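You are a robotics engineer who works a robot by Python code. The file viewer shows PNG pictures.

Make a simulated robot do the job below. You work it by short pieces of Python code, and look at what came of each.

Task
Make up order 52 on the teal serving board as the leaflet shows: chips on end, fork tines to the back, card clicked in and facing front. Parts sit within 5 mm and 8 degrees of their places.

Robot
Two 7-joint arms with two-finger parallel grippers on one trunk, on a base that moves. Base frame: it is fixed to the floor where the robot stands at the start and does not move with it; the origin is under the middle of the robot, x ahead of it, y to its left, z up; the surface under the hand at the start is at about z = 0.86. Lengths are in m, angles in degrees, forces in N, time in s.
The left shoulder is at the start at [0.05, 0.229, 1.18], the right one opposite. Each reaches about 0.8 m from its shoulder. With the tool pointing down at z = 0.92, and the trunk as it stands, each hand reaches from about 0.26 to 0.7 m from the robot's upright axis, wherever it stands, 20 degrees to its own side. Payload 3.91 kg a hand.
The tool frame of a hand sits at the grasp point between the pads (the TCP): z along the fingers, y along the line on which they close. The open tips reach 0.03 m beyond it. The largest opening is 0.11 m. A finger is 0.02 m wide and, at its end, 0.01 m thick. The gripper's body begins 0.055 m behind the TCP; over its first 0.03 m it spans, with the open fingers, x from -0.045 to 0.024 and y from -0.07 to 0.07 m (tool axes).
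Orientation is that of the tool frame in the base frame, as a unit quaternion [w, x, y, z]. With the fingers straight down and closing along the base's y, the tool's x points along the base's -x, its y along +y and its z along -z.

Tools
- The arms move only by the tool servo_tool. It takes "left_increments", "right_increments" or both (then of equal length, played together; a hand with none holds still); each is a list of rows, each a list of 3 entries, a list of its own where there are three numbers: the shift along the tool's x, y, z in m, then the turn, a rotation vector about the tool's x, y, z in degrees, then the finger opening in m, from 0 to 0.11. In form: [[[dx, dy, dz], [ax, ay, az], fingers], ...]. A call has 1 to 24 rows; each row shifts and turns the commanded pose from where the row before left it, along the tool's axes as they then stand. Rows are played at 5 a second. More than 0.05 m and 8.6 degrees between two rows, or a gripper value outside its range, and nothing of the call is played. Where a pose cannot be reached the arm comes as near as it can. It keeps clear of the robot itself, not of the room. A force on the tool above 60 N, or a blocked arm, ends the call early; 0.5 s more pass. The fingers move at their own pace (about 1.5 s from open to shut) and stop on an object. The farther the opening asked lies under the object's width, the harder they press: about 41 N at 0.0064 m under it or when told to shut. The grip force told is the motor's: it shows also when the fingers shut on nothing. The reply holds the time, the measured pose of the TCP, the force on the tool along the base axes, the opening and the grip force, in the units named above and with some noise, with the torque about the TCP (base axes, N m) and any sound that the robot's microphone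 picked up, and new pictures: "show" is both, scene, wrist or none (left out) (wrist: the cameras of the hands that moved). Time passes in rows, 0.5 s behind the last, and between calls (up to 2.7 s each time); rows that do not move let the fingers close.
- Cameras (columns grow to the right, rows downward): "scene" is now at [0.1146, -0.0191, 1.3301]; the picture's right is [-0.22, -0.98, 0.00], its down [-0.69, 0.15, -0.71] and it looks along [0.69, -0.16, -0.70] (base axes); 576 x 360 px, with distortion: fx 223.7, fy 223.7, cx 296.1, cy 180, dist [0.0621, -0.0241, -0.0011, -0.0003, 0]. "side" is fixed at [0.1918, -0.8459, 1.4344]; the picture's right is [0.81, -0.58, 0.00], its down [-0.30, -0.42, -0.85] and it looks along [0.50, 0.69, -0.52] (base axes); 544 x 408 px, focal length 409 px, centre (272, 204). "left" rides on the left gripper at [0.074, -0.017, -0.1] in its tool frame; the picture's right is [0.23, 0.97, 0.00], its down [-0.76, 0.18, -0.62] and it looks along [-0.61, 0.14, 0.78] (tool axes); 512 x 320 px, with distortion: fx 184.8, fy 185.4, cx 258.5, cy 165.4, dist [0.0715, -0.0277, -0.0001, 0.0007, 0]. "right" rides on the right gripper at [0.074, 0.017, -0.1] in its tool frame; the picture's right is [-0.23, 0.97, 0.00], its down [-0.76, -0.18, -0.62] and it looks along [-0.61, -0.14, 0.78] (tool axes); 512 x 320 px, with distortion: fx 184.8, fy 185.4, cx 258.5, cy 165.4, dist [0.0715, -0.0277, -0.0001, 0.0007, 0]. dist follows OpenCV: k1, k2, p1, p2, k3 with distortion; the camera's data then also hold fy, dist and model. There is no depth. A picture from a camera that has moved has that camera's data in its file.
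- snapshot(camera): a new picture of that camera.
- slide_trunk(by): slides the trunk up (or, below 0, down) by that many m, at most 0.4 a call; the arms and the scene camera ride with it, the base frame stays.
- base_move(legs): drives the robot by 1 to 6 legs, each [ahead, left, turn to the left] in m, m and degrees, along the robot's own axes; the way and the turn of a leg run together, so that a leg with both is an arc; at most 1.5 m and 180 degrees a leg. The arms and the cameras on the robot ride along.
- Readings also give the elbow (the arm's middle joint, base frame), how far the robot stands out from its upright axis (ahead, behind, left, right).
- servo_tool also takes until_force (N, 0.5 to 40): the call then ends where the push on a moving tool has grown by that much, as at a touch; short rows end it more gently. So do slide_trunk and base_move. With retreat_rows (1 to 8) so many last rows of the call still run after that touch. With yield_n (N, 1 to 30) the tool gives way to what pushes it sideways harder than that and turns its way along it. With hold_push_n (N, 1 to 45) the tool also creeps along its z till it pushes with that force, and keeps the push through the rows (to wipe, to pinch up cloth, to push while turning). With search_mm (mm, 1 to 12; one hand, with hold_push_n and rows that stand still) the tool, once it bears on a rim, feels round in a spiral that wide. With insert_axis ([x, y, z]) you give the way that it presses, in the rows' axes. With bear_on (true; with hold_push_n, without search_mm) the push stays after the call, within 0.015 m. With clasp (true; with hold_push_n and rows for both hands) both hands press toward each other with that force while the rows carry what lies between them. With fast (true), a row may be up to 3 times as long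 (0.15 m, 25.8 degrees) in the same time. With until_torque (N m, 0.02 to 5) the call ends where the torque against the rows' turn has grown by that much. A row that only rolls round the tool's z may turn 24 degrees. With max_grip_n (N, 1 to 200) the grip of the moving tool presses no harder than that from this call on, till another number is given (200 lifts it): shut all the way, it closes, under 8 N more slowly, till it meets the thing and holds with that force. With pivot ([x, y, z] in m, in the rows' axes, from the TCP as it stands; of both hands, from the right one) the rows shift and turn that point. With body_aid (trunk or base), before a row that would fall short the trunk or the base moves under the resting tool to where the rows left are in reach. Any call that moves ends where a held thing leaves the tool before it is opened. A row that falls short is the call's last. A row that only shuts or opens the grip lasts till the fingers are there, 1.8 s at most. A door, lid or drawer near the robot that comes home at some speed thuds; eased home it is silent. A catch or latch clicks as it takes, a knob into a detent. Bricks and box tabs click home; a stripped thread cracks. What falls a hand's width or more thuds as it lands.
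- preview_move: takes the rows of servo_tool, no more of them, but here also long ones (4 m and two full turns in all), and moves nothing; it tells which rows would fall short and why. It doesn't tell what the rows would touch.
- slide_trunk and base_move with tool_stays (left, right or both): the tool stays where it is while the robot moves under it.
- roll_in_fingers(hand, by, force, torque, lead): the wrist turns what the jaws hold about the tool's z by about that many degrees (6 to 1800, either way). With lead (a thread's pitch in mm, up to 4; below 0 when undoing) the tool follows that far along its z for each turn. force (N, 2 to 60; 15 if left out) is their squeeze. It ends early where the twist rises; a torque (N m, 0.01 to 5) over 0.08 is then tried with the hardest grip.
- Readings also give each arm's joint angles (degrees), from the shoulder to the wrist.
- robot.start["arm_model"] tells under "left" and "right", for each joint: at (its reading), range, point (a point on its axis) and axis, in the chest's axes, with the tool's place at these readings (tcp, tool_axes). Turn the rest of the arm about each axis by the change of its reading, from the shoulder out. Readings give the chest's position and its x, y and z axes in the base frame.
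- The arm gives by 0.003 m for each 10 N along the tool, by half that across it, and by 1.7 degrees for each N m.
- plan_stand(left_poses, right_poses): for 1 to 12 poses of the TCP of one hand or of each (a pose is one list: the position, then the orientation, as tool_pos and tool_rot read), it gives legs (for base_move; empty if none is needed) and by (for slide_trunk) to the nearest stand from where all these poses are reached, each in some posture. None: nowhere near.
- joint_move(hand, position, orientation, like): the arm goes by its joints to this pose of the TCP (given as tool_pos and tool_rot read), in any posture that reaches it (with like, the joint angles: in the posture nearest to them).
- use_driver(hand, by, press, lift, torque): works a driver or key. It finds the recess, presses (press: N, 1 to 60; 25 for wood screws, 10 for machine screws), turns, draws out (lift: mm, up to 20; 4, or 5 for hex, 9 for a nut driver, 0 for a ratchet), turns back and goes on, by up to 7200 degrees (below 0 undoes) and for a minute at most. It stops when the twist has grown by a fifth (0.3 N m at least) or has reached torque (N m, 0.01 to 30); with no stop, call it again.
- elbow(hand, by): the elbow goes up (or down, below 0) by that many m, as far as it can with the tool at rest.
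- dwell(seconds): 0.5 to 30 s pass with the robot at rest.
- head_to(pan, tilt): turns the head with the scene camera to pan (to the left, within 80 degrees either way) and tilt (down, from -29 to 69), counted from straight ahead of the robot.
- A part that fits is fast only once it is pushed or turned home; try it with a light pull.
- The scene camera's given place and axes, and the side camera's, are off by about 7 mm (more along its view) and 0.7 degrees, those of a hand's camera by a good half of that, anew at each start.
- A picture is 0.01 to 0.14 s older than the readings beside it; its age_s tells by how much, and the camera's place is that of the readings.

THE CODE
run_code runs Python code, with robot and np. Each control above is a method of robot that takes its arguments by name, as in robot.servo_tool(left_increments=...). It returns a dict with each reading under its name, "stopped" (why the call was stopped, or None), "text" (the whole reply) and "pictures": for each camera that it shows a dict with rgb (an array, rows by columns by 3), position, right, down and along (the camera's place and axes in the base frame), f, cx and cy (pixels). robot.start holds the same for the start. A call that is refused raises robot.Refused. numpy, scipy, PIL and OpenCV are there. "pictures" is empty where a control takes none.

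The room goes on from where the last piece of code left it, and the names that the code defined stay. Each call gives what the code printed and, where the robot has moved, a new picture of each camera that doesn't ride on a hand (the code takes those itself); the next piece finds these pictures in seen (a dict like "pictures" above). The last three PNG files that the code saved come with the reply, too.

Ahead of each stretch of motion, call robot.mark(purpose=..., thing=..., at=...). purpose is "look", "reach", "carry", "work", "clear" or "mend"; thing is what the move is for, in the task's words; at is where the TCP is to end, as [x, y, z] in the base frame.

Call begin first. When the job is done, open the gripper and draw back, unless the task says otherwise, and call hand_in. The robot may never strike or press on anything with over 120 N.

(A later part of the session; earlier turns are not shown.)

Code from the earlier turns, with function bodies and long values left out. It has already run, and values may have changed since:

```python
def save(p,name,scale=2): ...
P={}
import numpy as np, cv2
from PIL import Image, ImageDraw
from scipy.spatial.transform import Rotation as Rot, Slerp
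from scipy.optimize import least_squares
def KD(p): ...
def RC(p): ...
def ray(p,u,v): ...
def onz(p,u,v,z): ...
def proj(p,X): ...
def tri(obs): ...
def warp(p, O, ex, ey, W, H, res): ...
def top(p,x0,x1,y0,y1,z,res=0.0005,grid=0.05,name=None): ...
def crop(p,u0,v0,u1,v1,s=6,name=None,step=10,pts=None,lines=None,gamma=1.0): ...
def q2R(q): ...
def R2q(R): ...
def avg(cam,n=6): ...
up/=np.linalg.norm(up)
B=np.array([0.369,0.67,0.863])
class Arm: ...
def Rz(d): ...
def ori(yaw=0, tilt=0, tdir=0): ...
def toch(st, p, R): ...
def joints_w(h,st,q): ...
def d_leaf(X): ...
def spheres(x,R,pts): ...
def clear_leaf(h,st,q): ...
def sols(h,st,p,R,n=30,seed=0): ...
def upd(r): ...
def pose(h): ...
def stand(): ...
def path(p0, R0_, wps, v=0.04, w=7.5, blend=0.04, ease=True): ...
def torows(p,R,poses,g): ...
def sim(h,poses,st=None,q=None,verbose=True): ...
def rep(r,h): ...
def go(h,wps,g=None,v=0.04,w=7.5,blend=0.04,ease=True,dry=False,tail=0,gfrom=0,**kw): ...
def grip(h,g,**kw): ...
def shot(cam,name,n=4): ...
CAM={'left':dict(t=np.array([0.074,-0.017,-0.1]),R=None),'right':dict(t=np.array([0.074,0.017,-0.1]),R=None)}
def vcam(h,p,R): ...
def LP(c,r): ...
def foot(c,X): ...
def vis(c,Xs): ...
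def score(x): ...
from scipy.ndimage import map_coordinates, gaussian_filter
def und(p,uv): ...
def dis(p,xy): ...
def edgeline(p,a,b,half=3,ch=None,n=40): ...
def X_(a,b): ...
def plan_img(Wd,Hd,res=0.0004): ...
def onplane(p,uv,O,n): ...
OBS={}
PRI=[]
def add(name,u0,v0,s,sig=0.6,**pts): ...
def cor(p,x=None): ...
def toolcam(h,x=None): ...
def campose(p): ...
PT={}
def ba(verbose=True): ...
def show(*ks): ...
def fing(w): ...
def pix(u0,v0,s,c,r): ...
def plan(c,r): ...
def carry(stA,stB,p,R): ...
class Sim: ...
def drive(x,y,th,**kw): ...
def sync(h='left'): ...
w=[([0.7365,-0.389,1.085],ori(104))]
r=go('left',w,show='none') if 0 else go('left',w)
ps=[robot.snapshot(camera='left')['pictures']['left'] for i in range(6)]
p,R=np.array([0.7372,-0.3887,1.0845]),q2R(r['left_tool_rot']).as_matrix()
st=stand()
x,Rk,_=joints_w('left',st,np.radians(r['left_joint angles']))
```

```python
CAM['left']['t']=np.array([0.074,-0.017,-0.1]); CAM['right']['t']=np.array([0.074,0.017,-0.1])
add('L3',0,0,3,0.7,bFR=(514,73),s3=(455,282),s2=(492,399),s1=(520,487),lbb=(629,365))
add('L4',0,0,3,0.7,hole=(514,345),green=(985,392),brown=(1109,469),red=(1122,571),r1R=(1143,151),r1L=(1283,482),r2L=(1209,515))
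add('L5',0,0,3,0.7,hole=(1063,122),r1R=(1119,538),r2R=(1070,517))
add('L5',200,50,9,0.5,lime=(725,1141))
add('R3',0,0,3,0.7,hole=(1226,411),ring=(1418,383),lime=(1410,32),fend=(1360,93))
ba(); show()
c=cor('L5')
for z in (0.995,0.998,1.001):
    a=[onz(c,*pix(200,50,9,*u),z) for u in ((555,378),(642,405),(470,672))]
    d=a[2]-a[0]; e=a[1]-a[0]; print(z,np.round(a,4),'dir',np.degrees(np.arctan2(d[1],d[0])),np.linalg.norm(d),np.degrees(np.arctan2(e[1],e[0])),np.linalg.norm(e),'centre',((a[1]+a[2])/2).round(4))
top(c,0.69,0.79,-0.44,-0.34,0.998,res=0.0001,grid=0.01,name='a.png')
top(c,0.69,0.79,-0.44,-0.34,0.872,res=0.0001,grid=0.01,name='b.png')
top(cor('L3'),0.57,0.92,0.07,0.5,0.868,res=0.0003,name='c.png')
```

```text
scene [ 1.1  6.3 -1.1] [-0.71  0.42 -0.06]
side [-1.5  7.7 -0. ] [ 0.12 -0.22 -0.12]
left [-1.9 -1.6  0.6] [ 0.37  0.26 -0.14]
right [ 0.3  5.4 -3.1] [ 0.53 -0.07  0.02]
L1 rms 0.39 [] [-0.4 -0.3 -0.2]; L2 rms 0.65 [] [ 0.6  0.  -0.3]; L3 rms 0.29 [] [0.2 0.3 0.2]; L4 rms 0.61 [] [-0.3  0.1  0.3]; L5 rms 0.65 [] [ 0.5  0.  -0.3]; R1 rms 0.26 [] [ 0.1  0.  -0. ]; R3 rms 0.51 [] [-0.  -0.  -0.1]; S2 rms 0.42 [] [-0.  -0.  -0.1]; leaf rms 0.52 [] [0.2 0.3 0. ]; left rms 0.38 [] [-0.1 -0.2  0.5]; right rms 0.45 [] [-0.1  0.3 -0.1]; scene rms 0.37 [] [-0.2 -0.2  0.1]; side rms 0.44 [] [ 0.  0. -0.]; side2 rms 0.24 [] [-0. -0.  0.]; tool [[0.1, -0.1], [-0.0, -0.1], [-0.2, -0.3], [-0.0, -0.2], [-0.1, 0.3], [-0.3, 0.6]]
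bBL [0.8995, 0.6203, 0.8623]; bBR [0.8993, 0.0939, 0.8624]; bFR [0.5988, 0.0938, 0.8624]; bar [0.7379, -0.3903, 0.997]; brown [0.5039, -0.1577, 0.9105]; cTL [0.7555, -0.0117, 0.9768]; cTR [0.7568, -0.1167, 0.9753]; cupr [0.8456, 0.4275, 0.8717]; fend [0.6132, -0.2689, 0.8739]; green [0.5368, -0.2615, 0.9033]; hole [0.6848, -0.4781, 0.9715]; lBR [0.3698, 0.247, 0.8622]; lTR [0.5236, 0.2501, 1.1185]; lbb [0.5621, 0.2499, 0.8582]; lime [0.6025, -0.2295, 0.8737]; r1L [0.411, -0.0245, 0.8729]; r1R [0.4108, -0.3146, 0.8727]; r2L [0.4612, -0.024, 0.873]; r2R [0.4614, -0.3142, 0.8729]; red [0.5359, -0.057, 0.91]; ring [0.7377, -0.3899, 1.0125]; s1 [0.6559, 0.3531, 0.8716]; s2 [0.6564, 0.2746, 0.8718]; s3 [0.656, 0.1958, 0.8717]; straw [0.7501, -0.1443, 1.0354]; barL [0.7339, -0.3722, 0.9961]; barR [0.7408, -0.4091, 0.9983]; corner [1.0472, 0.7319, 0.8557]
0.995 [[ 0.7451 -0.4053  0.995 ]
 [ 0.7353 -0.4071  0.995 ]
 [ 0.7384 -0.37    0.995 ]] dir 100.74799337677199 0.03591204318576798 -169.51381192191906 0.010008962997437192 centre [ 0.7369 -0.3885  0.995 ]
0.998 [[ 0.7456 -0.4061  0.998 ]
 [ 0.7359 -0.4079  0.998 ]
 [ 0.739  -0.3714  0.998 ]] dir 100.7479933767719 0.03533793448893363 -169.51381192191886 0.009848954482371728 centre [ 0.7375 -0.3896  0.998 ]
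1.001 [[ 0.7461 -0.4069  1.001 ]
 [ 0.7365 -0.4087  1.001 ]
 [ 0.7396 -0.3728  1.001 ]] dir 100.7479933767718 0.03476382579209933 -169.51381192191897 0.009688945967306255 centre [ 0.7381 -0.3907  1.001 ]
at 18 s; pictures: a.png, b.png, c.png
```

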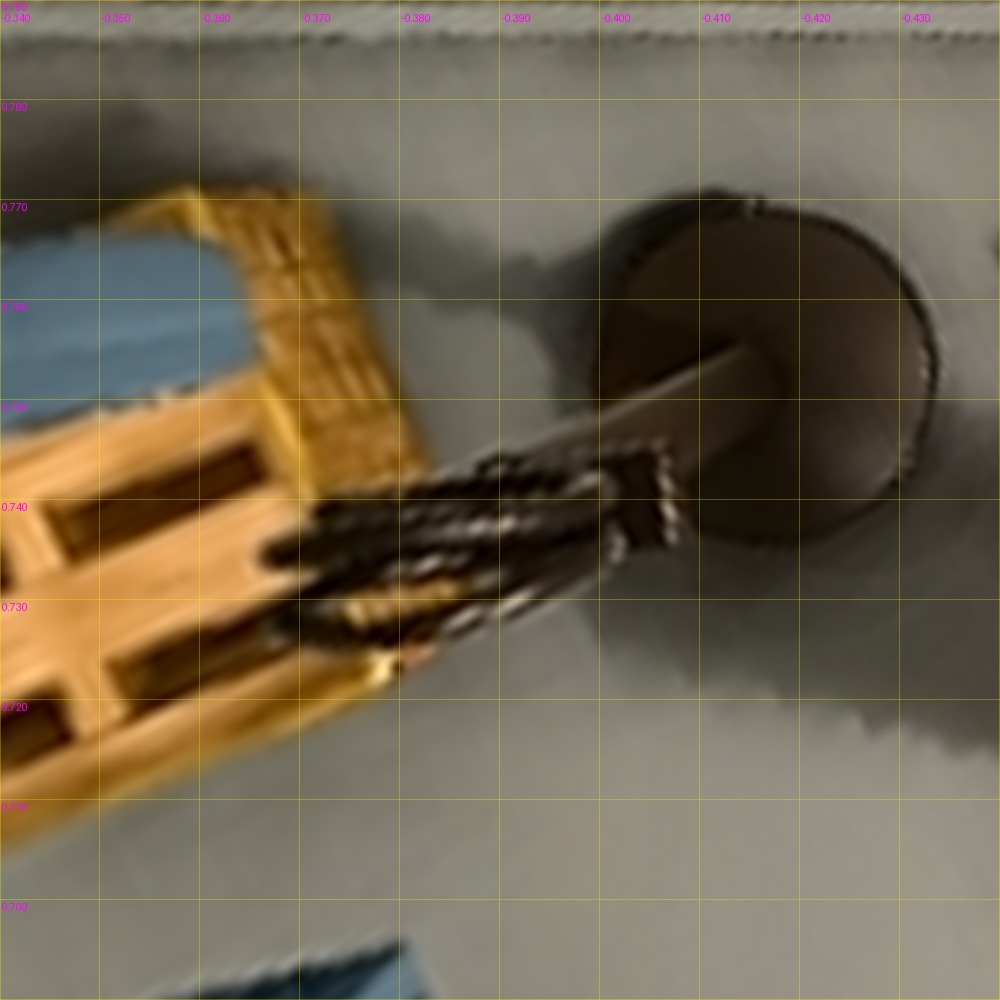

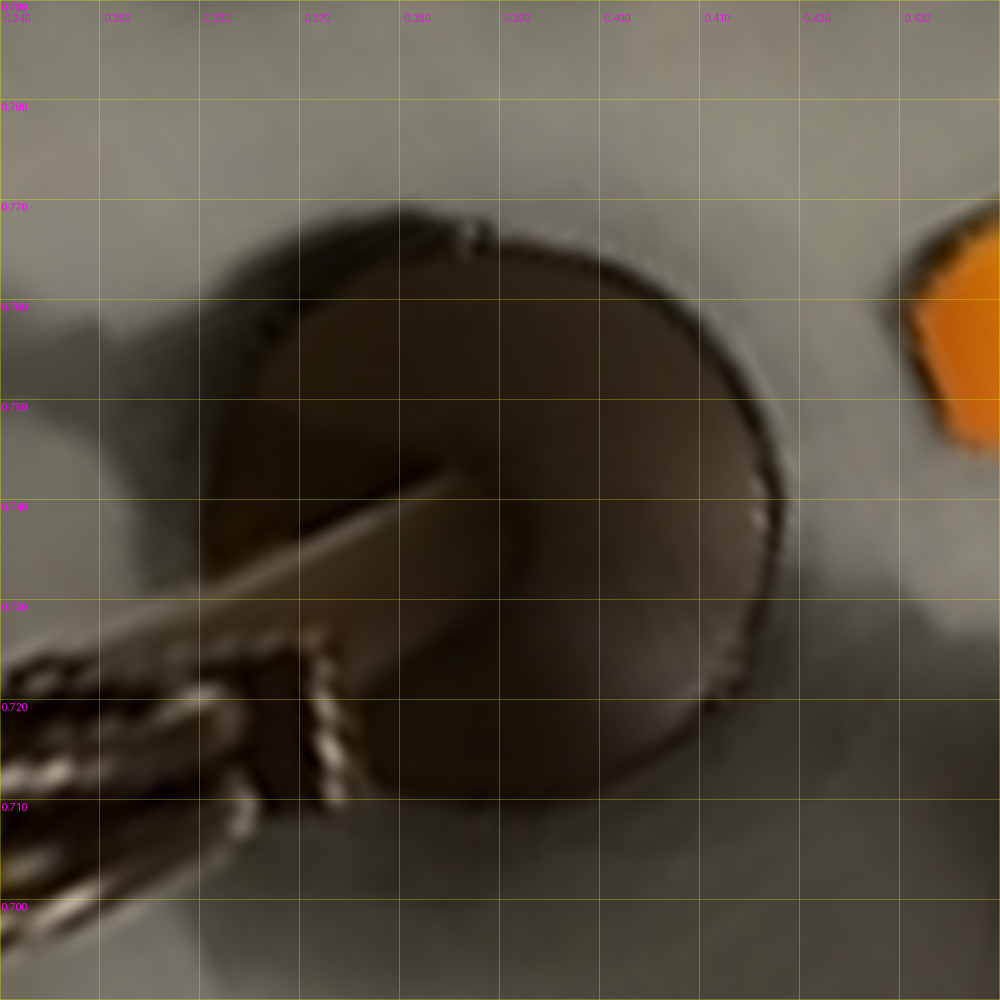

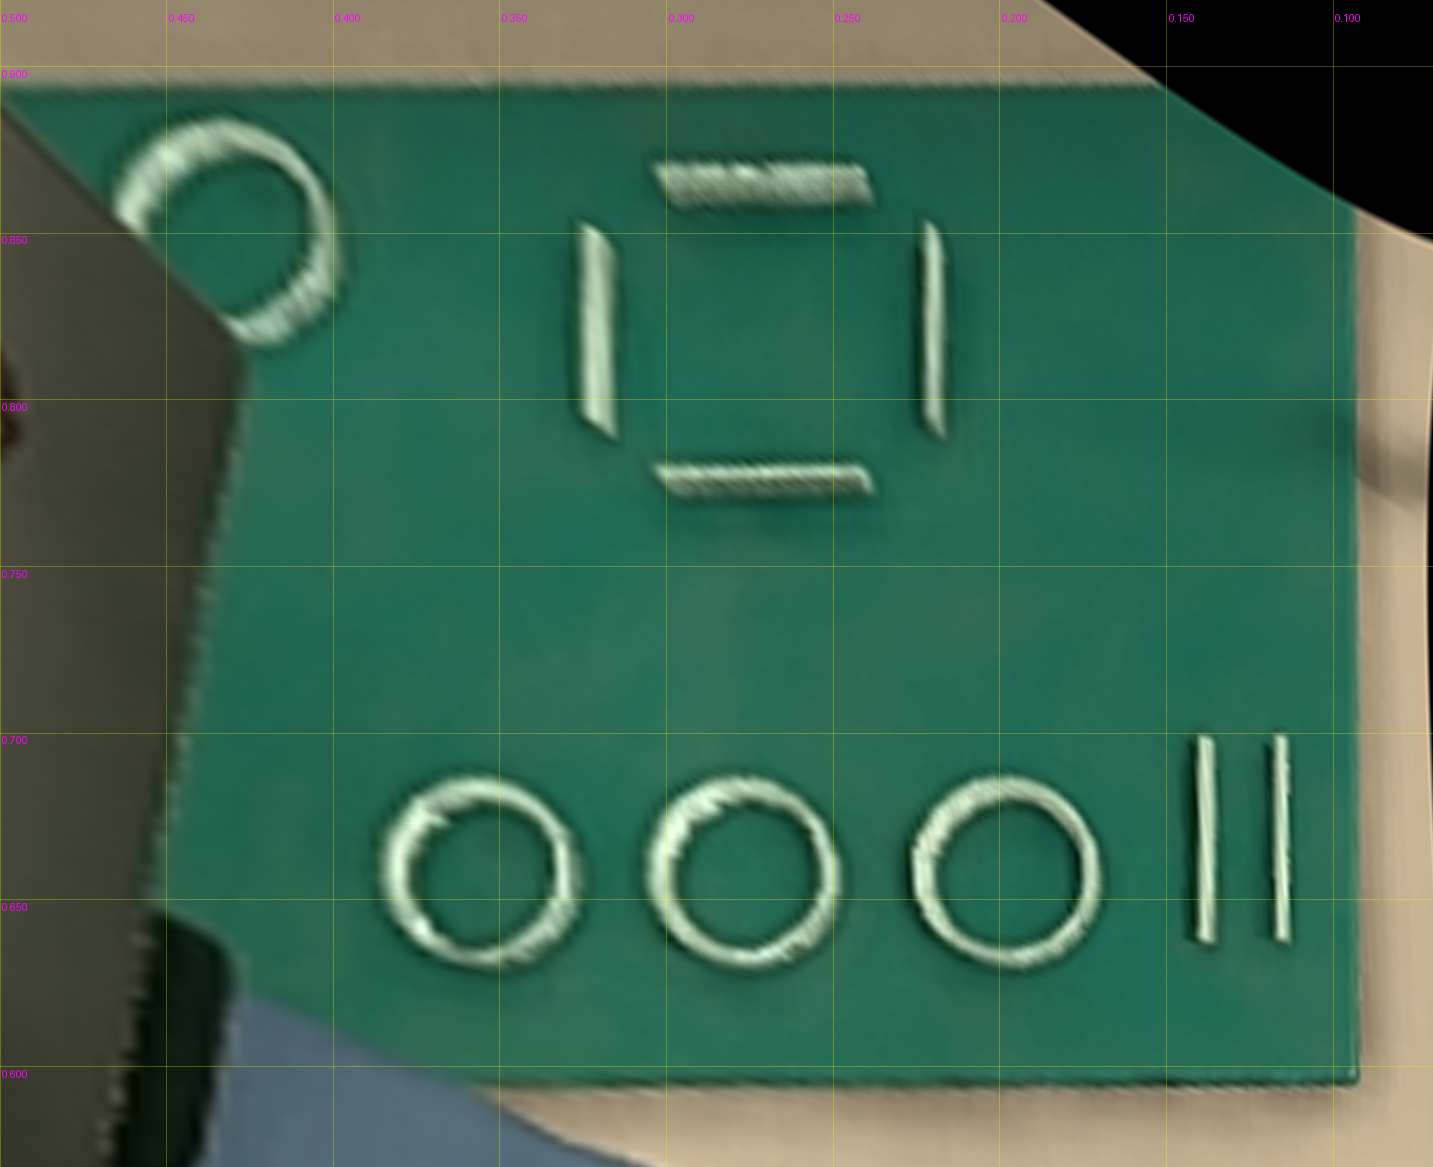

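```python
sync()
robot.mark(purpose="reach", thing="card stand", at=[0.7376,-0.3898,1.003])
r=go('left',[([0.7376,-0.3898,1.003],ori(100.7))],g=0.03,v=0.025)
r=grip('left',0.0,max_grip_n=22)
print(sync()[0]); shot('left','L6'); shot('side','side4')
crop(P['L6'],180,50,350,220,6,'a.png',gamma=0.5)
crop(P['side4'],300,100,440,300,5,'b.png',gamma=0.7)
```

```text
t 19.8 left pos [ 0.7357 -0.3901  1.0026] z [ 0.006  0.001 -1.   ] y [-0.983 -0.186 -0.006] F [-0.2, 0.9, 0.0] T [0.02, -0.03, -0.02] w 0.0303 gf 0.1
   q [73.5, 41.7, -76.5, 64.5, -102.3, 86.8, -12.9] elb [0.5968, -0.1232, 1.2135] leaf 0.315 stand [  0.098  -0.219 -44.878   1.277] stop None ["left joints allow a turn about the tool's z of: [160.0, -190.0]"]
   miss mm [-1.9 -0.3 -0.4] deg 0.32
t 21.5 left pos [ 0.737  -0.3895  1.0027] z [ 0.002 -0.001 -1.   ] y [-0.983 -0.183 -0.001] F [0.7, 0.4, -0.7] T [0.02, -0.01, -0.03] w 0.0116 gf 18.3
   q [73.5, 41.7, -76.4, 64.4, -102.1, 86.9, -13.0] elb [0.5968, -0.1232, 1.2135] leaf 0.315 stand [  0.098  -0.219 -44.878   1.277] stop None ["left joints allow a turn about the tool's z of: [160.0, -190.0]"]
[ 0.73621533 -0.39071008  1.00385361]
at 22 s; pictures: scene, side, a.png, b.png
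```

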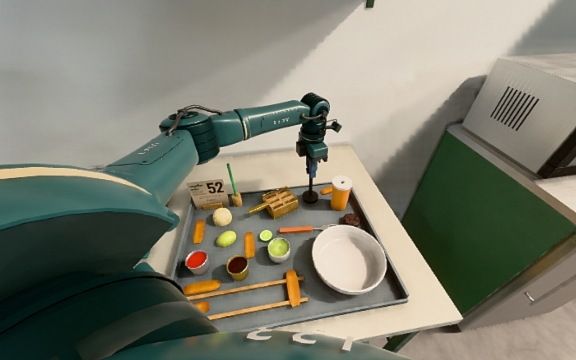

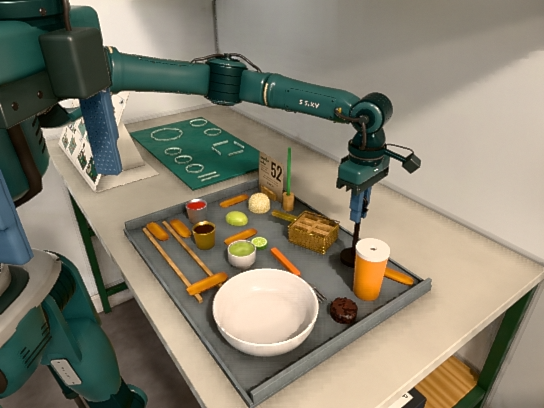

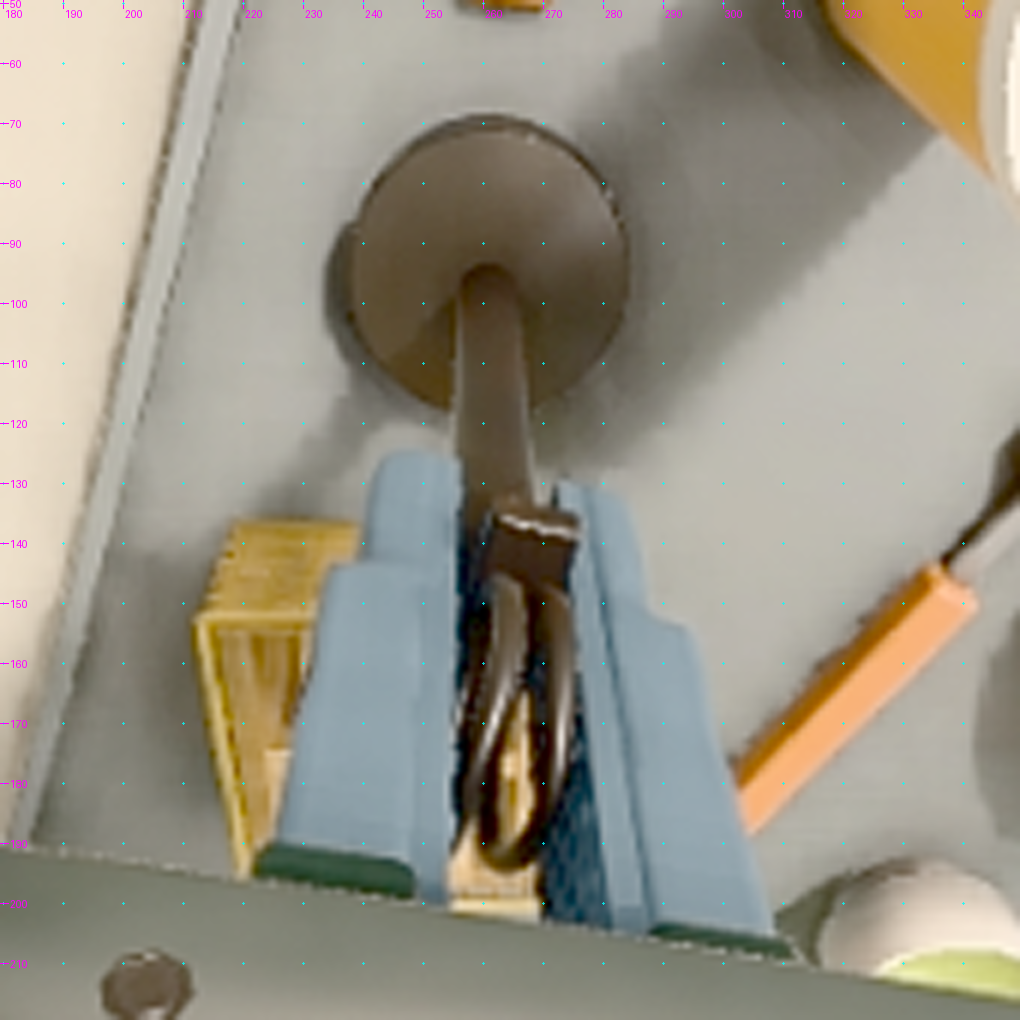

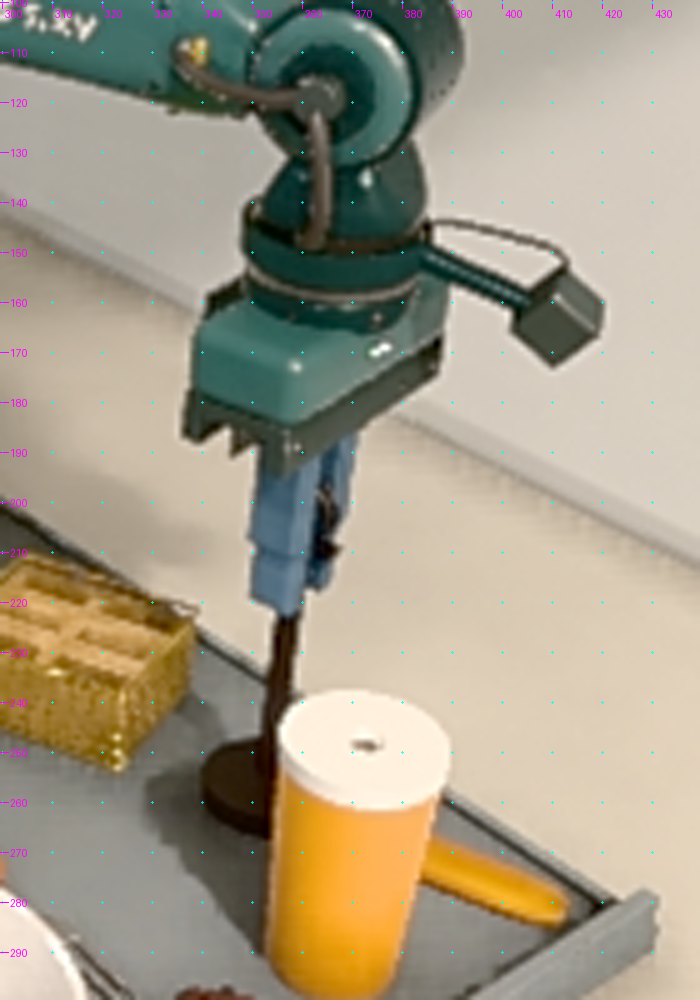

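```python
robot.mark(purpose="carry", thing="card stand", at=[0.85,0.554,1.005])
p,R=sync()
w1=[(p+[0,0,0.075],None),([0.67,-0.25,1.11],ori(95))]
s=Sim(); s.go('lift',w1); s.drive((0.098,0.29,-45,1.278)); s.go('pre',[([0.85,0.554,1.045],ori(90))]); s.go('pl',[([0.85,0.554,1.003],None)]); s.go('card',[([0.85,0.554,1.15],None)])
r=go('left',w1)
r=drive(0.098,0.29,-45)
shot('left','L7'); shot('scene','S5')
crop(P['L7'],0,0,512,260,3,'a.png',step=20)
```

```text
lift           sim n 8 err 0.0000 marg 19 leaf 0.191 q [ 84.  73. -79. 104. -90.  96.  -9.] elbow [0.579 0.035 1.269]
drive (0.098, 0.29, -45, 1.278) tcp [0.67  0.258 1.111] leaf 0.088
pre            sim n 11 err 0.0000 marg 20 leaf 0.071 q [ 71.  82. -76.  48. -89.  85. -79.] elbow [0.553 0.59  1.262]
pl             sim n 3 err 0.0000 marg 32 leaf 0.061 q [ 64.  80. -77.  46. -85.  79. -81.] elbow [0.556 0.583 1.251]
card           sim n 5 err 0.0000 marg 13 leaf 0.066 q [  85.   81.  -68.   47. -103.  102.  -80.] elbow [0.557 0.584 1.28 ]
t 23.6 left pos [ 0.6709 -0.2461  1.1083] z [-0.003 -0.006 -1.   ] y [-0.996 -0.086  0.003] F [0.2, -0.6, -3.0] T [0.02, 0.02, -0.04] w 0.0117 gf 20.5
   q [75.9, 73.2, -69.8, 104.7, -92.0, 97.1, -9.4] elb [0.5721, 0.0387, 1.2593] leaf 0.180 stand [  0.098  -0.219 -44.878   1.277] stop None ["left joints allow a turn about the tool's z of: [160.0, -180.0]"]
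   miss mm [ 0.9  3.9 -1.7] deg 0.37
t 27.5 left pos [0.6632 0.2581 1.1079] z [-0.004 -0.007 -1.   ] y [-0.996 -0.093  0.005] F [-0.3, 0.4, -2.6] T [0.0, 0.02, 0.02] w 0.0117 gf 20.8
   q [76.0, 73.2, -69.8, 104.7, -92.0, 97.2, -9.4] elb [0.5684, 0.5422, 1.2575] leaf 0.074 stand [  0.092   0.282 -44.7     1.279] stop None []
   xyh [0.0906, 0.2825, -44.7] out [0.515, 0.295, 0.585, 0.486]
at 27 s; pictures: scene, side, a.png
```

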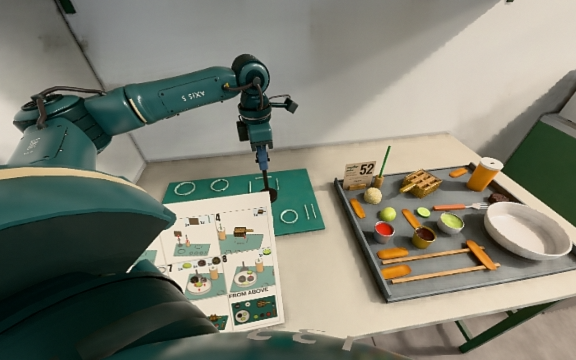

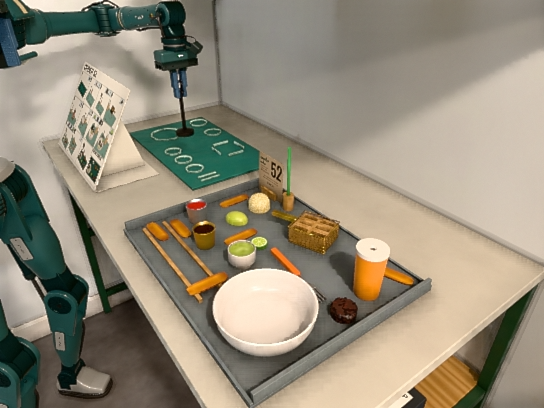

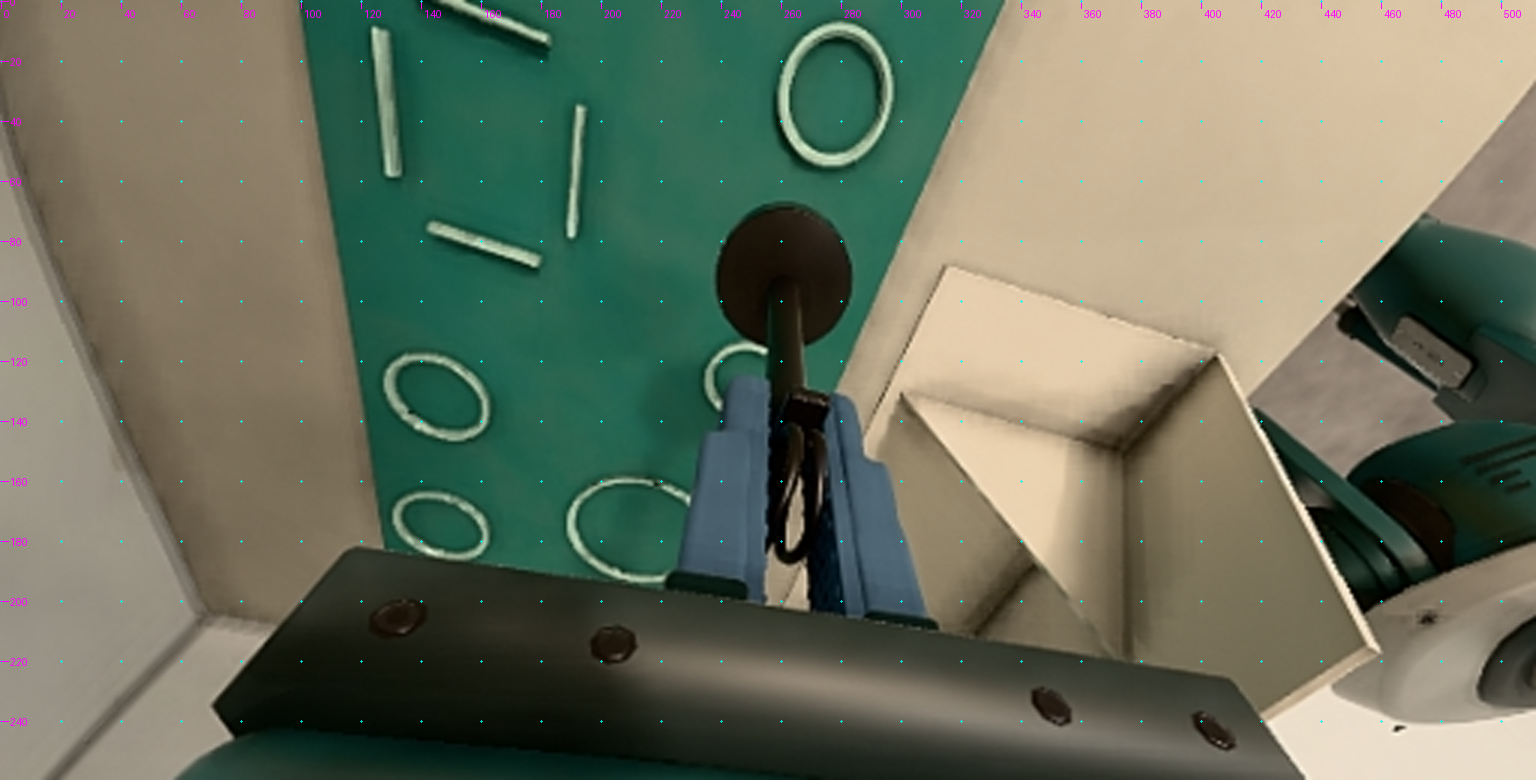

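```python
open('/workdir/b.py','a').write('''
def ringfit(name,c0,r0,z=0.870,skip=None,vis=None,half=0.014):
    c=cor(name); img=c['rgb'].astype(float); g=img[...,0]*0.7+img[...,2]*0.3
    c0=np.array(c0[:2],float)
    for it in range(3):
        pts=[]
        for a in np.radians(np.arange(0,360,6)):
            rr=np.arange(r0-half,r0+half,0.0004); d=np.array([np.cos(a),np.sin(a)])
            X=np.c_[c0+rr[:,None]*d,np.full(len(rr),z)]; uv=proj(c,X)
            if uv.min()<1 or uv[:,0].max()>g.shape[1]-2 or uv[:,1].max()>g.shape[0]-2: continue
            v=map_coordinates(g,[uv[:,1],uv[:,0]],order=1)
            gr=map_coordinates(img[...,1],[uv[:,1],uv[:,0]],order=1); rd=map_coordinates(img[...,0],[uv[:,1],uv[:,0]],order=1); bl=map_coordinates(img[...,2],[uv[:,1],uv[:,0]],order=1)
            if not all(gr[k]>1.3*rd[k] and gr[k]>bl[k] for k in (0,-1)): continue
            b=max(v[0],v[-1]); pk=v.max()
            if pk<b+25: continue
            m=np.where(v>b+0.3*(pk-b))[0]; pts.append(c0+d*(rr[m[0]]+rr[m[-1]])/2)
        pts=np.array(pts)
        if len(pts)<15: return None
        s=least_squares(lambda x:np.linalg.norm(pts-x[:2],axis=1)-x[2],[*c0,r0],loss='soft_l1',f_scale=0.0005); c0=s.x[:2]; r0=s.x[2]
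    return c0,r0,len(pts),np.std(s.fun)
''')
exec(open('/workdir/b.py').read().split('def show')[1].split('\n',2)[2])
RG=dict(standr=((0.851,0.554),0.034),cupr=((0.848,0.432),0.029),bowlr=((0.704,0.513),0.057),s1=((0.659,0.357),0.026),s2=((0.659,0.278),0.026),s3=((0.659,0.2),0.026))
def rings(names,sig=0.35):
    for n in names:
        for k,(c0,r0) in RG.items():
            f=ringfit(n,c0,r0)
            if f and f[2]>=40:
                uv=proj(cor(n),[*f[0],0.870])[0]; OBS[(n,k)]=(uv[0],uv[1],sig); print(n,k,f[0].round(4),round(f[1],4),f[2],round(f[3]*1000,1))
rings(['L1','L3','L7','S5','S2','side2','scene','leaf','left'])
add('L7',0,0,3,0.7,lbb=(946,265),lTR=(1380,650),corner=(205,615))
PRI+= [lambda X,k=k:(X('s3')[2]-X(k)[2])/0.0005 for k in('standr','bowlr')]
ba(); show()
im=warp(cor('S5'),B+up*0.35,[0,-1,0],-up,int(0.44/0.0004),int(0.36/0.0004),0.0004); Image.fromarray(im).save('c.png')
```

```text
L1 cupr [0.8498 0.4307] 0.0293 54 0.7
L1 s2 [0.6586 0.2758] 0.0252 60 0.3
L1 s3 [0.6587 0.1973] 0.0251 60 0.4
L3 cupr [0.8473 0.4296] 0.0292 42 0.4
L3 s1 [0.6571 0.3539] 0.0251 60 0.4
L3 s2 [0.6571 0.2752] 0.0252 60 0.4
L3 s3 [0.6572 0.1969] 0.0251 60 0.3
L7 standr [0.8492 0.5515] 0.0323 45 0.4
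L7 cupr [0.8465 0.4305] 0.0292 60 0.3
L7 s3 [0.6557 0.197 ] 0.0253 49 0.2
S5 standr [0.849 0.546] 0.0316 50 0.5
S5 cupr [0.8461 0.4259] 0.0292 56 0.7
S5 s3 [0.6559 0.1947] 0.0252 60 0.5
S2 s2 [0.6572 0.2747] 0.025 60 0.5
S2 s3 [0.6576 0.1966] 0.0249 60 0.5
side2 cupr [0.8476 0.43  ] 0.0284 53 1.0
side2 bowlr [0.7025 0.51  ] 0.0536 60 1.1
side2 s1 [0.6569 0.3547] 0.0244 60 1.0
side2 s2 [0.6568 0.2767] 0.0247 60 0.6
side2 s3 [0.657  0.1988] 0.0249 60 0.6
scene cupr [0.8457 0.4255] 0.0288 52 0.5
scene s1 [0.6556 0.351 ] 0.0251 48 0.5
scene s2 [0.6559 0.2729] 0.025 60 0.7
scene s3 [0.6558 0.1949] 0.025 60 0.5
leaf s2 [0.6574 0.2746] 0.0252 60 0.6
leaf s3 [0.6579 0.1967] 0.0252 60 0.6
left s1 [0.6581 0.3543] 0.0252 47 0.3
left s2 [0.6587 0.2755] 0.0253 60 0.4
left s3 [0.6591 0.1966] 0.0253 60 0.3
scene [ 1.1  6.3 -1.1] [-0.71  0.42 -0.06]
side [-1.5  7.7 -0. ] [ 0.12 -0.22 -0.12]
left [-1.9 -1.6  0.6] [ 0.37  0.26 -0.14]
right [ 0.3  5.4 -3.1] [ 0.53 -0.07  0.02]
L1 rms 0.91 [('red', 1.5), ('brown', 1.4), ('green', 1.4)] [0. 0. 0.]; L2 rms 0.98 [('lBR', 1.6)] [0. 0. 0.]; L3 rms 0.43 [] [0. 0. 0.]; L4 rms 0.85 [('r1R', 1.4)] [0. 0. 0.]; L5 rms 1.23 [('r1R', 1.9)] [0. 0. 0.]; L7 rms 5.18 [('lTR', 11.3), ('corner', 5.6)] [0. 0. 0.]; R1 rms 0.30 [] [0. 0. 0.]; R3 rms 0.57 [] [0. 0. 0.]; S2 rms 0.43 [] [0. 0. 0.]; S5 rms 0.49 [] [0. 0. 0.]; leaf rms 0.74 [('lBR', 1.3)] [0. 0. 0.]; left rms 0.47 [] [0. 0. 0.]; right rms 0.57 [('lbb', 1.5)] [0. 0. 0.]; scene rms 0.68 [] [0. 0. 0.]; side rms 0.42 [] [0. 0. 0.]; side2 rms 0.23 [] [0. 0. 0.]; tool [[0.1, -0.1], [-0.0, -0.1], [-0.2, -0.3], [-0.0, -0.2], [-0.1, 0.3], [-0.3, 0.6]]
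bBL [0.8995, 0.6203, 0.8623]; bBR [0.8993, 0.0939, 0.8624]; bFR [0.5988, 0.0938, 0.8624]; bar [0.7379, -0.3903, 0.997]; brown [0.5039, -0.1577, 0.9105]; cTL [0.7555, -0.0117, 0.9768]; cTR [0.7568, -0.1167, 0.9753]; cupr [0.8456, 0.4275, 0.8717]; fend [0.6132, -0.2689, 0.8739]; green [0.5368, -0.2615, 0.9033]; hole [0.6848, -0.4781, 0.9715]; lBR [0.3698, 0.247, 0.8622]; lTR [0.5236, 0.2501, 1.1185]; lbb [0.5621, 0.2499, 0.8582]; lime [0.6025, -0.2295, 0.8737]; r1L [0.411, -0.0245, 0.8729]; r1R [0.4108, -0.3146, 0.8727]; r2L [0.4612, -0.024, 0.873]; r2R [0.4614, -0.3142, 0.8729]; red [0.5359, -0.057, 0.91]; ring [0.7377, -0.3899, 1.0125]; s1 [0.6559, 0.3531, 0.8716]; s2 [0.6564, 0.2746, 0.8718]; s3 [0.656, 0.1958, 0.8717]; straw [0.7501, -0.1443, 1.0354]; barL [0.7339, -0.3722, 0.9961]; barR [0.7408, -0.4091, 0.9983]; corner [1.0472, 0.7319, 0.8557]; bowlr [0.1882, -0.8483, 1.4278]; standr [0.8475, 0.5461, 0.8724]
at 27 s; pictures: c.png
```

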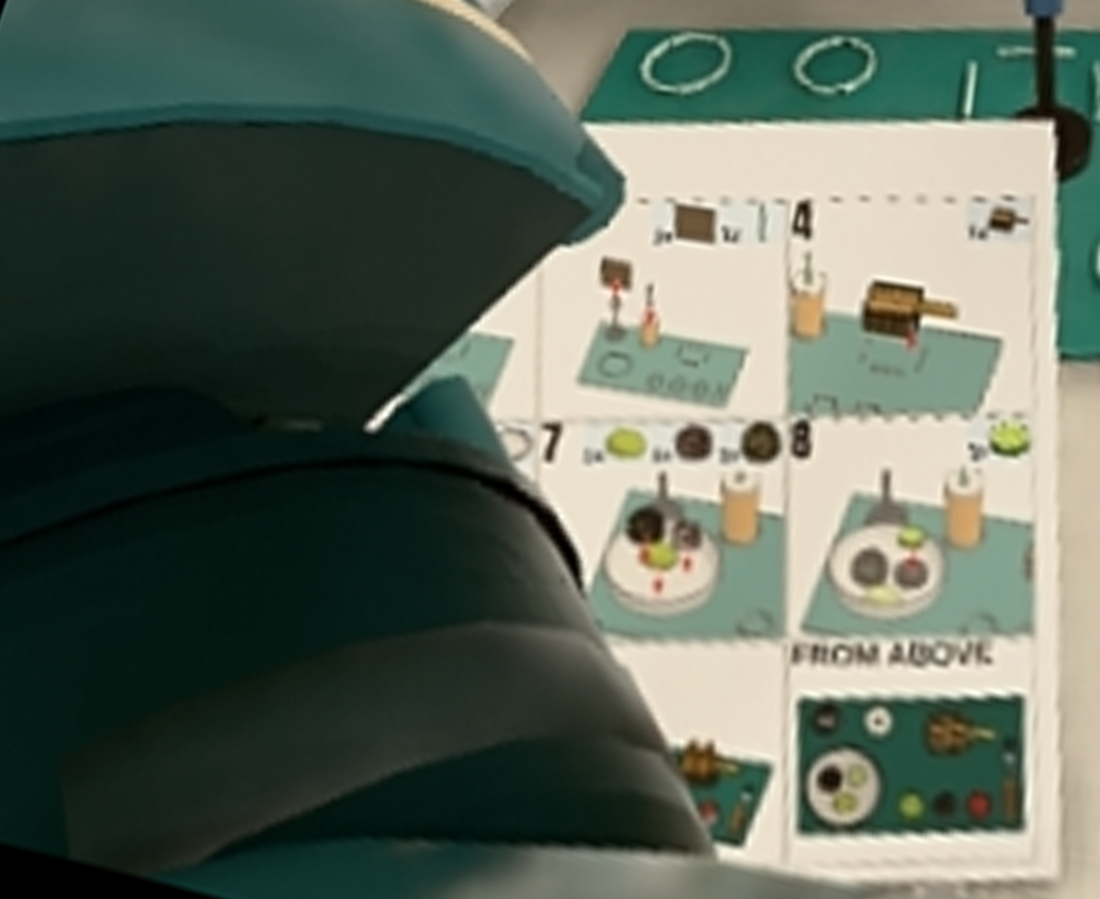

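```python
PT['bowlr']=np.array([0.7025,0.51,0.87]); del OBS[('L7','corner')]
ba(); show()
for n in ('L1','S2','L7'): print(n,proj(cor(n),PT['lTR']),OBS[(n,'lTR')])
```

```text
scene [ 2.   6.3 -2.3] [-0.76  0.54 -0.07]
side [-1.6  8.4 -0.3] [ 0.06 -0.22 -0.07]
left [-1.8 -1.5  0.5] [ 0.33  0.28 -0.14]
right [ 0.3  5.2 -3.3] [ 0.55 -0.09  0.03]
L1 rms 0.39 [] [-0.2 -0.3 -0.2]; L2 rms 0.69 [] [ 0.7  0.1 -0.3]; L3 rms 0.30 [] [0.1 0.2 0.2]; L4 rms 0.62 [] [-0.3  0.2  0.3]; L5 rms 0.68 [('r1R', 1.3)] [ 0.5  0.1 -0.3]; L7 rms 0.12 [] [ 0.1 -0.3 -0. ]; R1 rms 0.26 [] [ 0.1  0.  -0. ]; R3 rms 0.51 [] [-0.  -0.  -0.1]; S2 rms 0.43 [] [ 0.  -0.  -0.2]; S5 rms 0.08 [] [-0.1 -0.1 -0. ]; leaf rms 0.57 [] [ 0.2  0.2 -0.1]; left rms 0.34 [] [ 0.  -0.2  0.5]; right rms 0.45 [] [-0.1  0.2 -0.1]; scene rms 0.36 [] [-0.  -0.1  0.3]; side rms 0.42 [] [ 0.  0. -0.]; side2 rms 0.20 [] [-0. -0.  0.]; tool [[0.0, -0.1], [-0.1, -0.1], [-0.2, -0.3], [-0.1, -0.2], [-0.1, 0.3], [-0.4, 0.6]]
bBL [0.9001, 0.6224, 0.8624]; bBR [0.8998, 0.0949, 0.8624]; bFR [0.5988, 0.0938, 0.8624]; bar [0.738, -0.3901, 0.9973]; brown [0.5039, -0.1577, 0.9106]; cTL [0.7556, -0.0112, 0.9771]; cTR [0.7569, -0.1164, 0.9757]; cupr [0.8456, 0.4279, 0.8721]; fend [0.6132, -0.2688, 0.874]; green [0.5367, -0.2615, 0.9034]; hole [0.6848, -0.4781, 0.9718]; lBR [0.3694, 0.2471, 0.8627]; lTR [0.5201, 0.2485, 1.1224]; lbb [0.5621, 0.2502, 0.8582]; lime [0.6025, -0.2294, 0.8738]; r1L [0.4109, -0.0245, 0.873]; r1R [0.4107, -0.3147, 0.8728]; r2L [0.4611, -0.0239, 0.8731]; r2R [0.4614, -0.3142, 0.873]; red [0.5359, -0.0568, 0.9102]; ring [0.7377, -0.3898, 1.0128]; s1 [0.6557, 0.3527, 0.872]; s2 [0.6559, 0.2744, 0.8721]; s3 [0.656, 0.1963, 0.8721]; straw [0.75, -0.1441, 1.0359]; barL [0.7339, -0.3721, 0.9965]; barR [0.7409, -0.4089, 0.9986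]; corner [1.0477, 0.7338, 0.8562]; bowlr [0.7009, 0.5065, 0.8721]; standr [0.8483, 0.548, 0.8721]
L1 [[305.51494991 171.96722628]] (305.8333333333333, 172.5, 0.6)
S2 [[399.96209341 161.45933623]] (399.8333333333333, 162.0, 0.6)
L7 [[459.55452497 215.59940879]] (459.5, 216.16666666666666, 0.7)
at 27 s; pictures: none, as the robot has not moved
```

```python
sync()
robot.mark(purpose="carry", thing="card stand", at=[0.8483,0.548,1.008])
w=[([0.80,0.47,1.08],ori(90)),([0.8483,0.548,1.05],ori(90))]
go('left',w,dry=True)
r=go('left',w,max_grip_n=40)
print(sync()[0]); shot('left','L8',6); shot('scene','S6')
def circ(c,r,n=60):
    a=np.linspace(0,2*np.pi,n); return np.array(c)+r*np.c_[np.cos(a),np.sin(a),0*a]
tc=toolcam('left')
crop(P['L8'],200,30,330,200,7,'a.png',gamma=0.6,lines=[proj(cor('L8'),circ(PT['standr'],0.032)),proj(tc,circ([0,0,0.141],0.0285)),proj(tc,circ([0,0,0.131],0.0285))])
crop(P['L8'],0,0,512,260,3,'b.png',step=20)
```

```text
sim n 11 err 0.0000 marg 19 leaf 0.067 q [ 68.  80. -70.  45. -92.  86. -81.] elbow [0.55  0.576 1.259]
every row is in reach
t 30.1 left pos [0.8476 0.5468 1.0489] z [ 0.001 -0.001 -1.   ] y [-1.    -0.    -0.001] F [0.5, -0.1, -2.5] T [0.01, 0.01, 0.01] w 0.0115 gf 40.9
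   q [66.5, 80.6, -68.3, 46.2, -91.5, 86.2, -80.4] elb [0.5458, 0.5784, 1.2571] leaf 0.066 stand [  0.092   0.282 -44.7     1.279] stop None ["left joints allow a turn about the tool's z of: [90.0, -250.0]"]
   miss mm [-0.7 -1.2 -1.1] deg 0.11
[0.84927507 0.5467947  1.04895249]
at 30 s; pictures: scene, side, a.png, b.png
```

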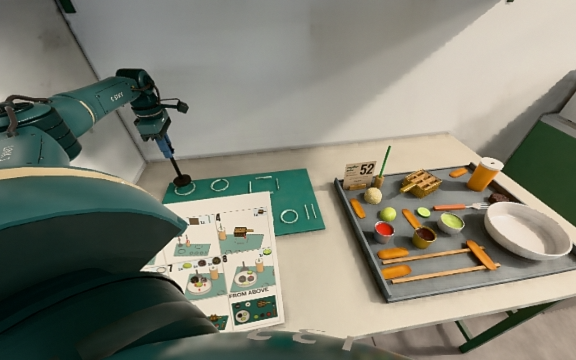

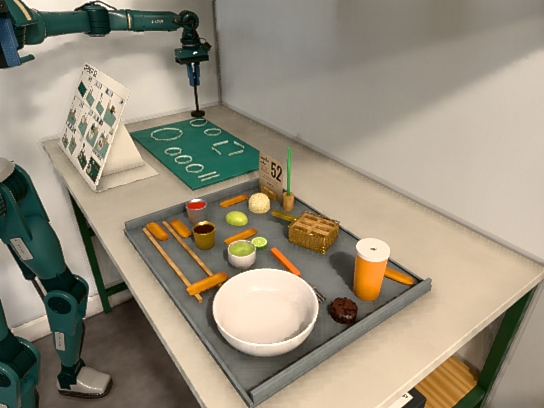

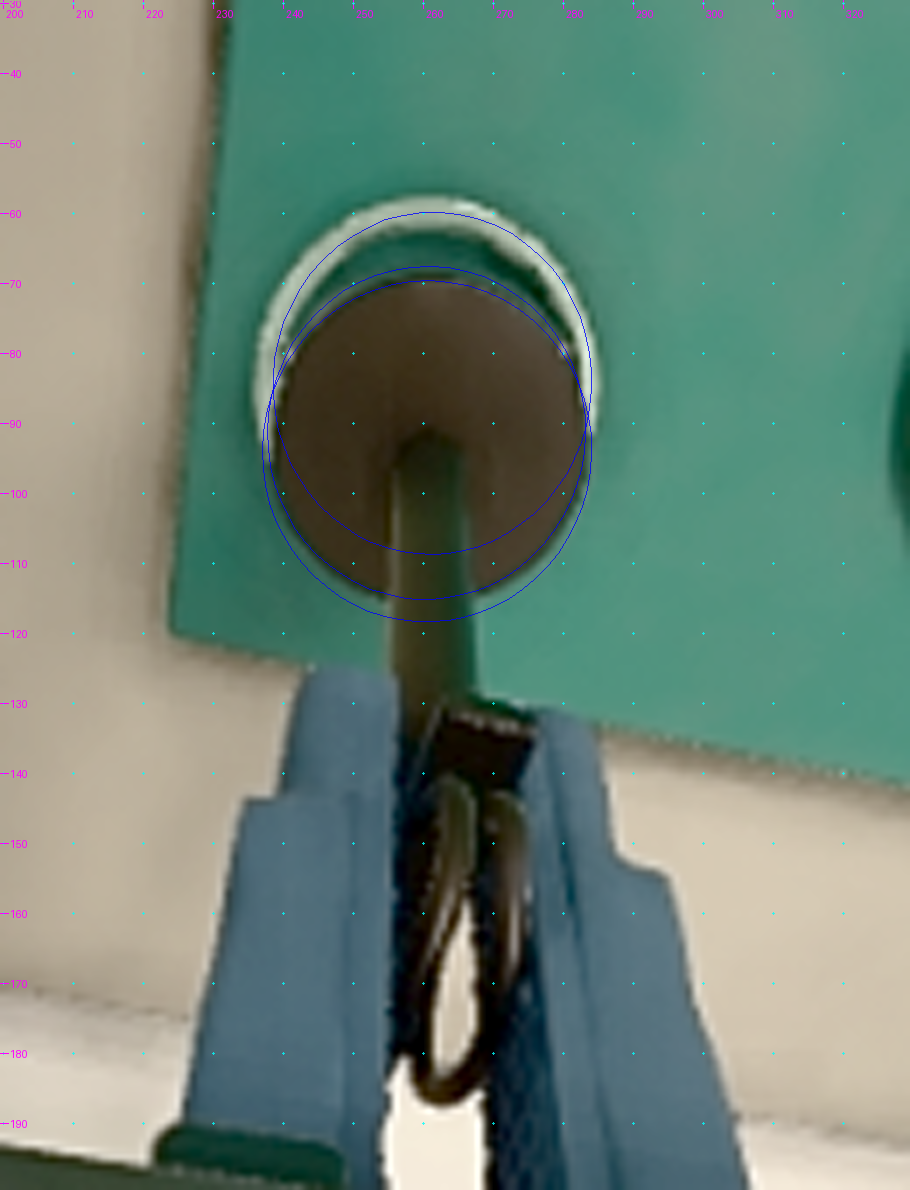

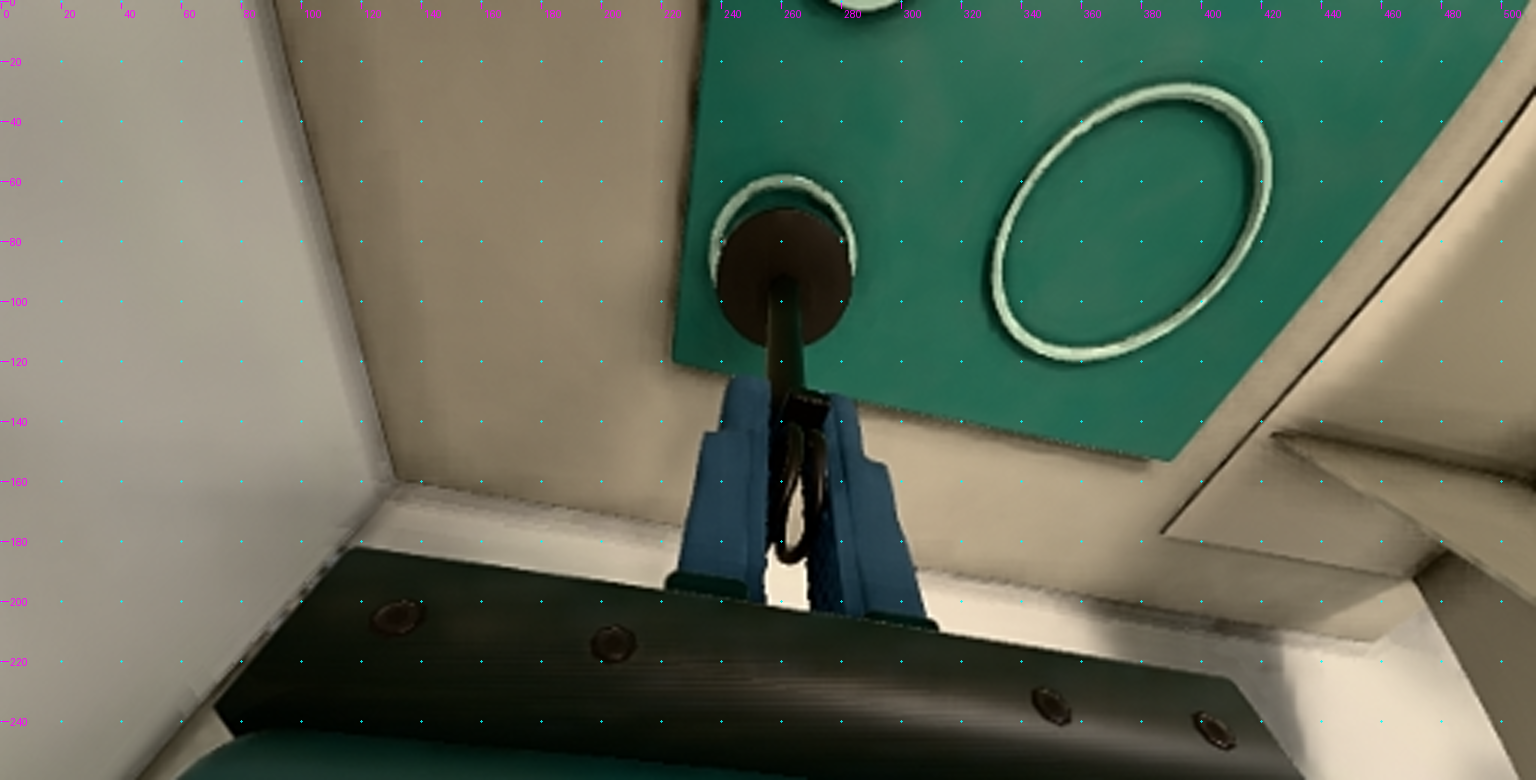

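```python
sync()
r=go('left',[([0.849,0.5486,1.002],ori(90))],v=0.008,until_force=5)
print(sync()[0]); shot('left','L9',6)
crop(P['L9'],200,30,330,200,7,'a.png',gamma=0.6)
```

```text
t 32.4 left pos [0.8465 0.5494 1.0158] z [-0.001 -0.004 -1.   ] y [-1.     0.     0.001] F [-0.2, 0.1, -1.5] T [-0.03, 0.02, 0.01] w 0.0115 gf 41.2
   q [61.7, 79.4, -69.3, 44.3, -88.3, 81.4, -81.4] elb [0.5503, 0.5742, 1.2475] leaf 0.058 stand [  0.092   0.282 -44.7     1.279] stop stopped in row 7 (left hand): the force on the tool changed by as much as was asked; the commanded pose now lies on the row's line, as far along as the tool got ["left joints allow a turn about the tool's z of: [90.0, -250.0]", "stopped in row 7 (left hand): the force on the tool changed by as much as was asked; the commanded pose now lies on the row's line, as far along as the tool got"]
   miss mm [-2.5  0.8 13.8] deg 0.26
[0.84589075 0.54919082 1.01439478]
at 32 s; pictures: scene, side, a.png
```

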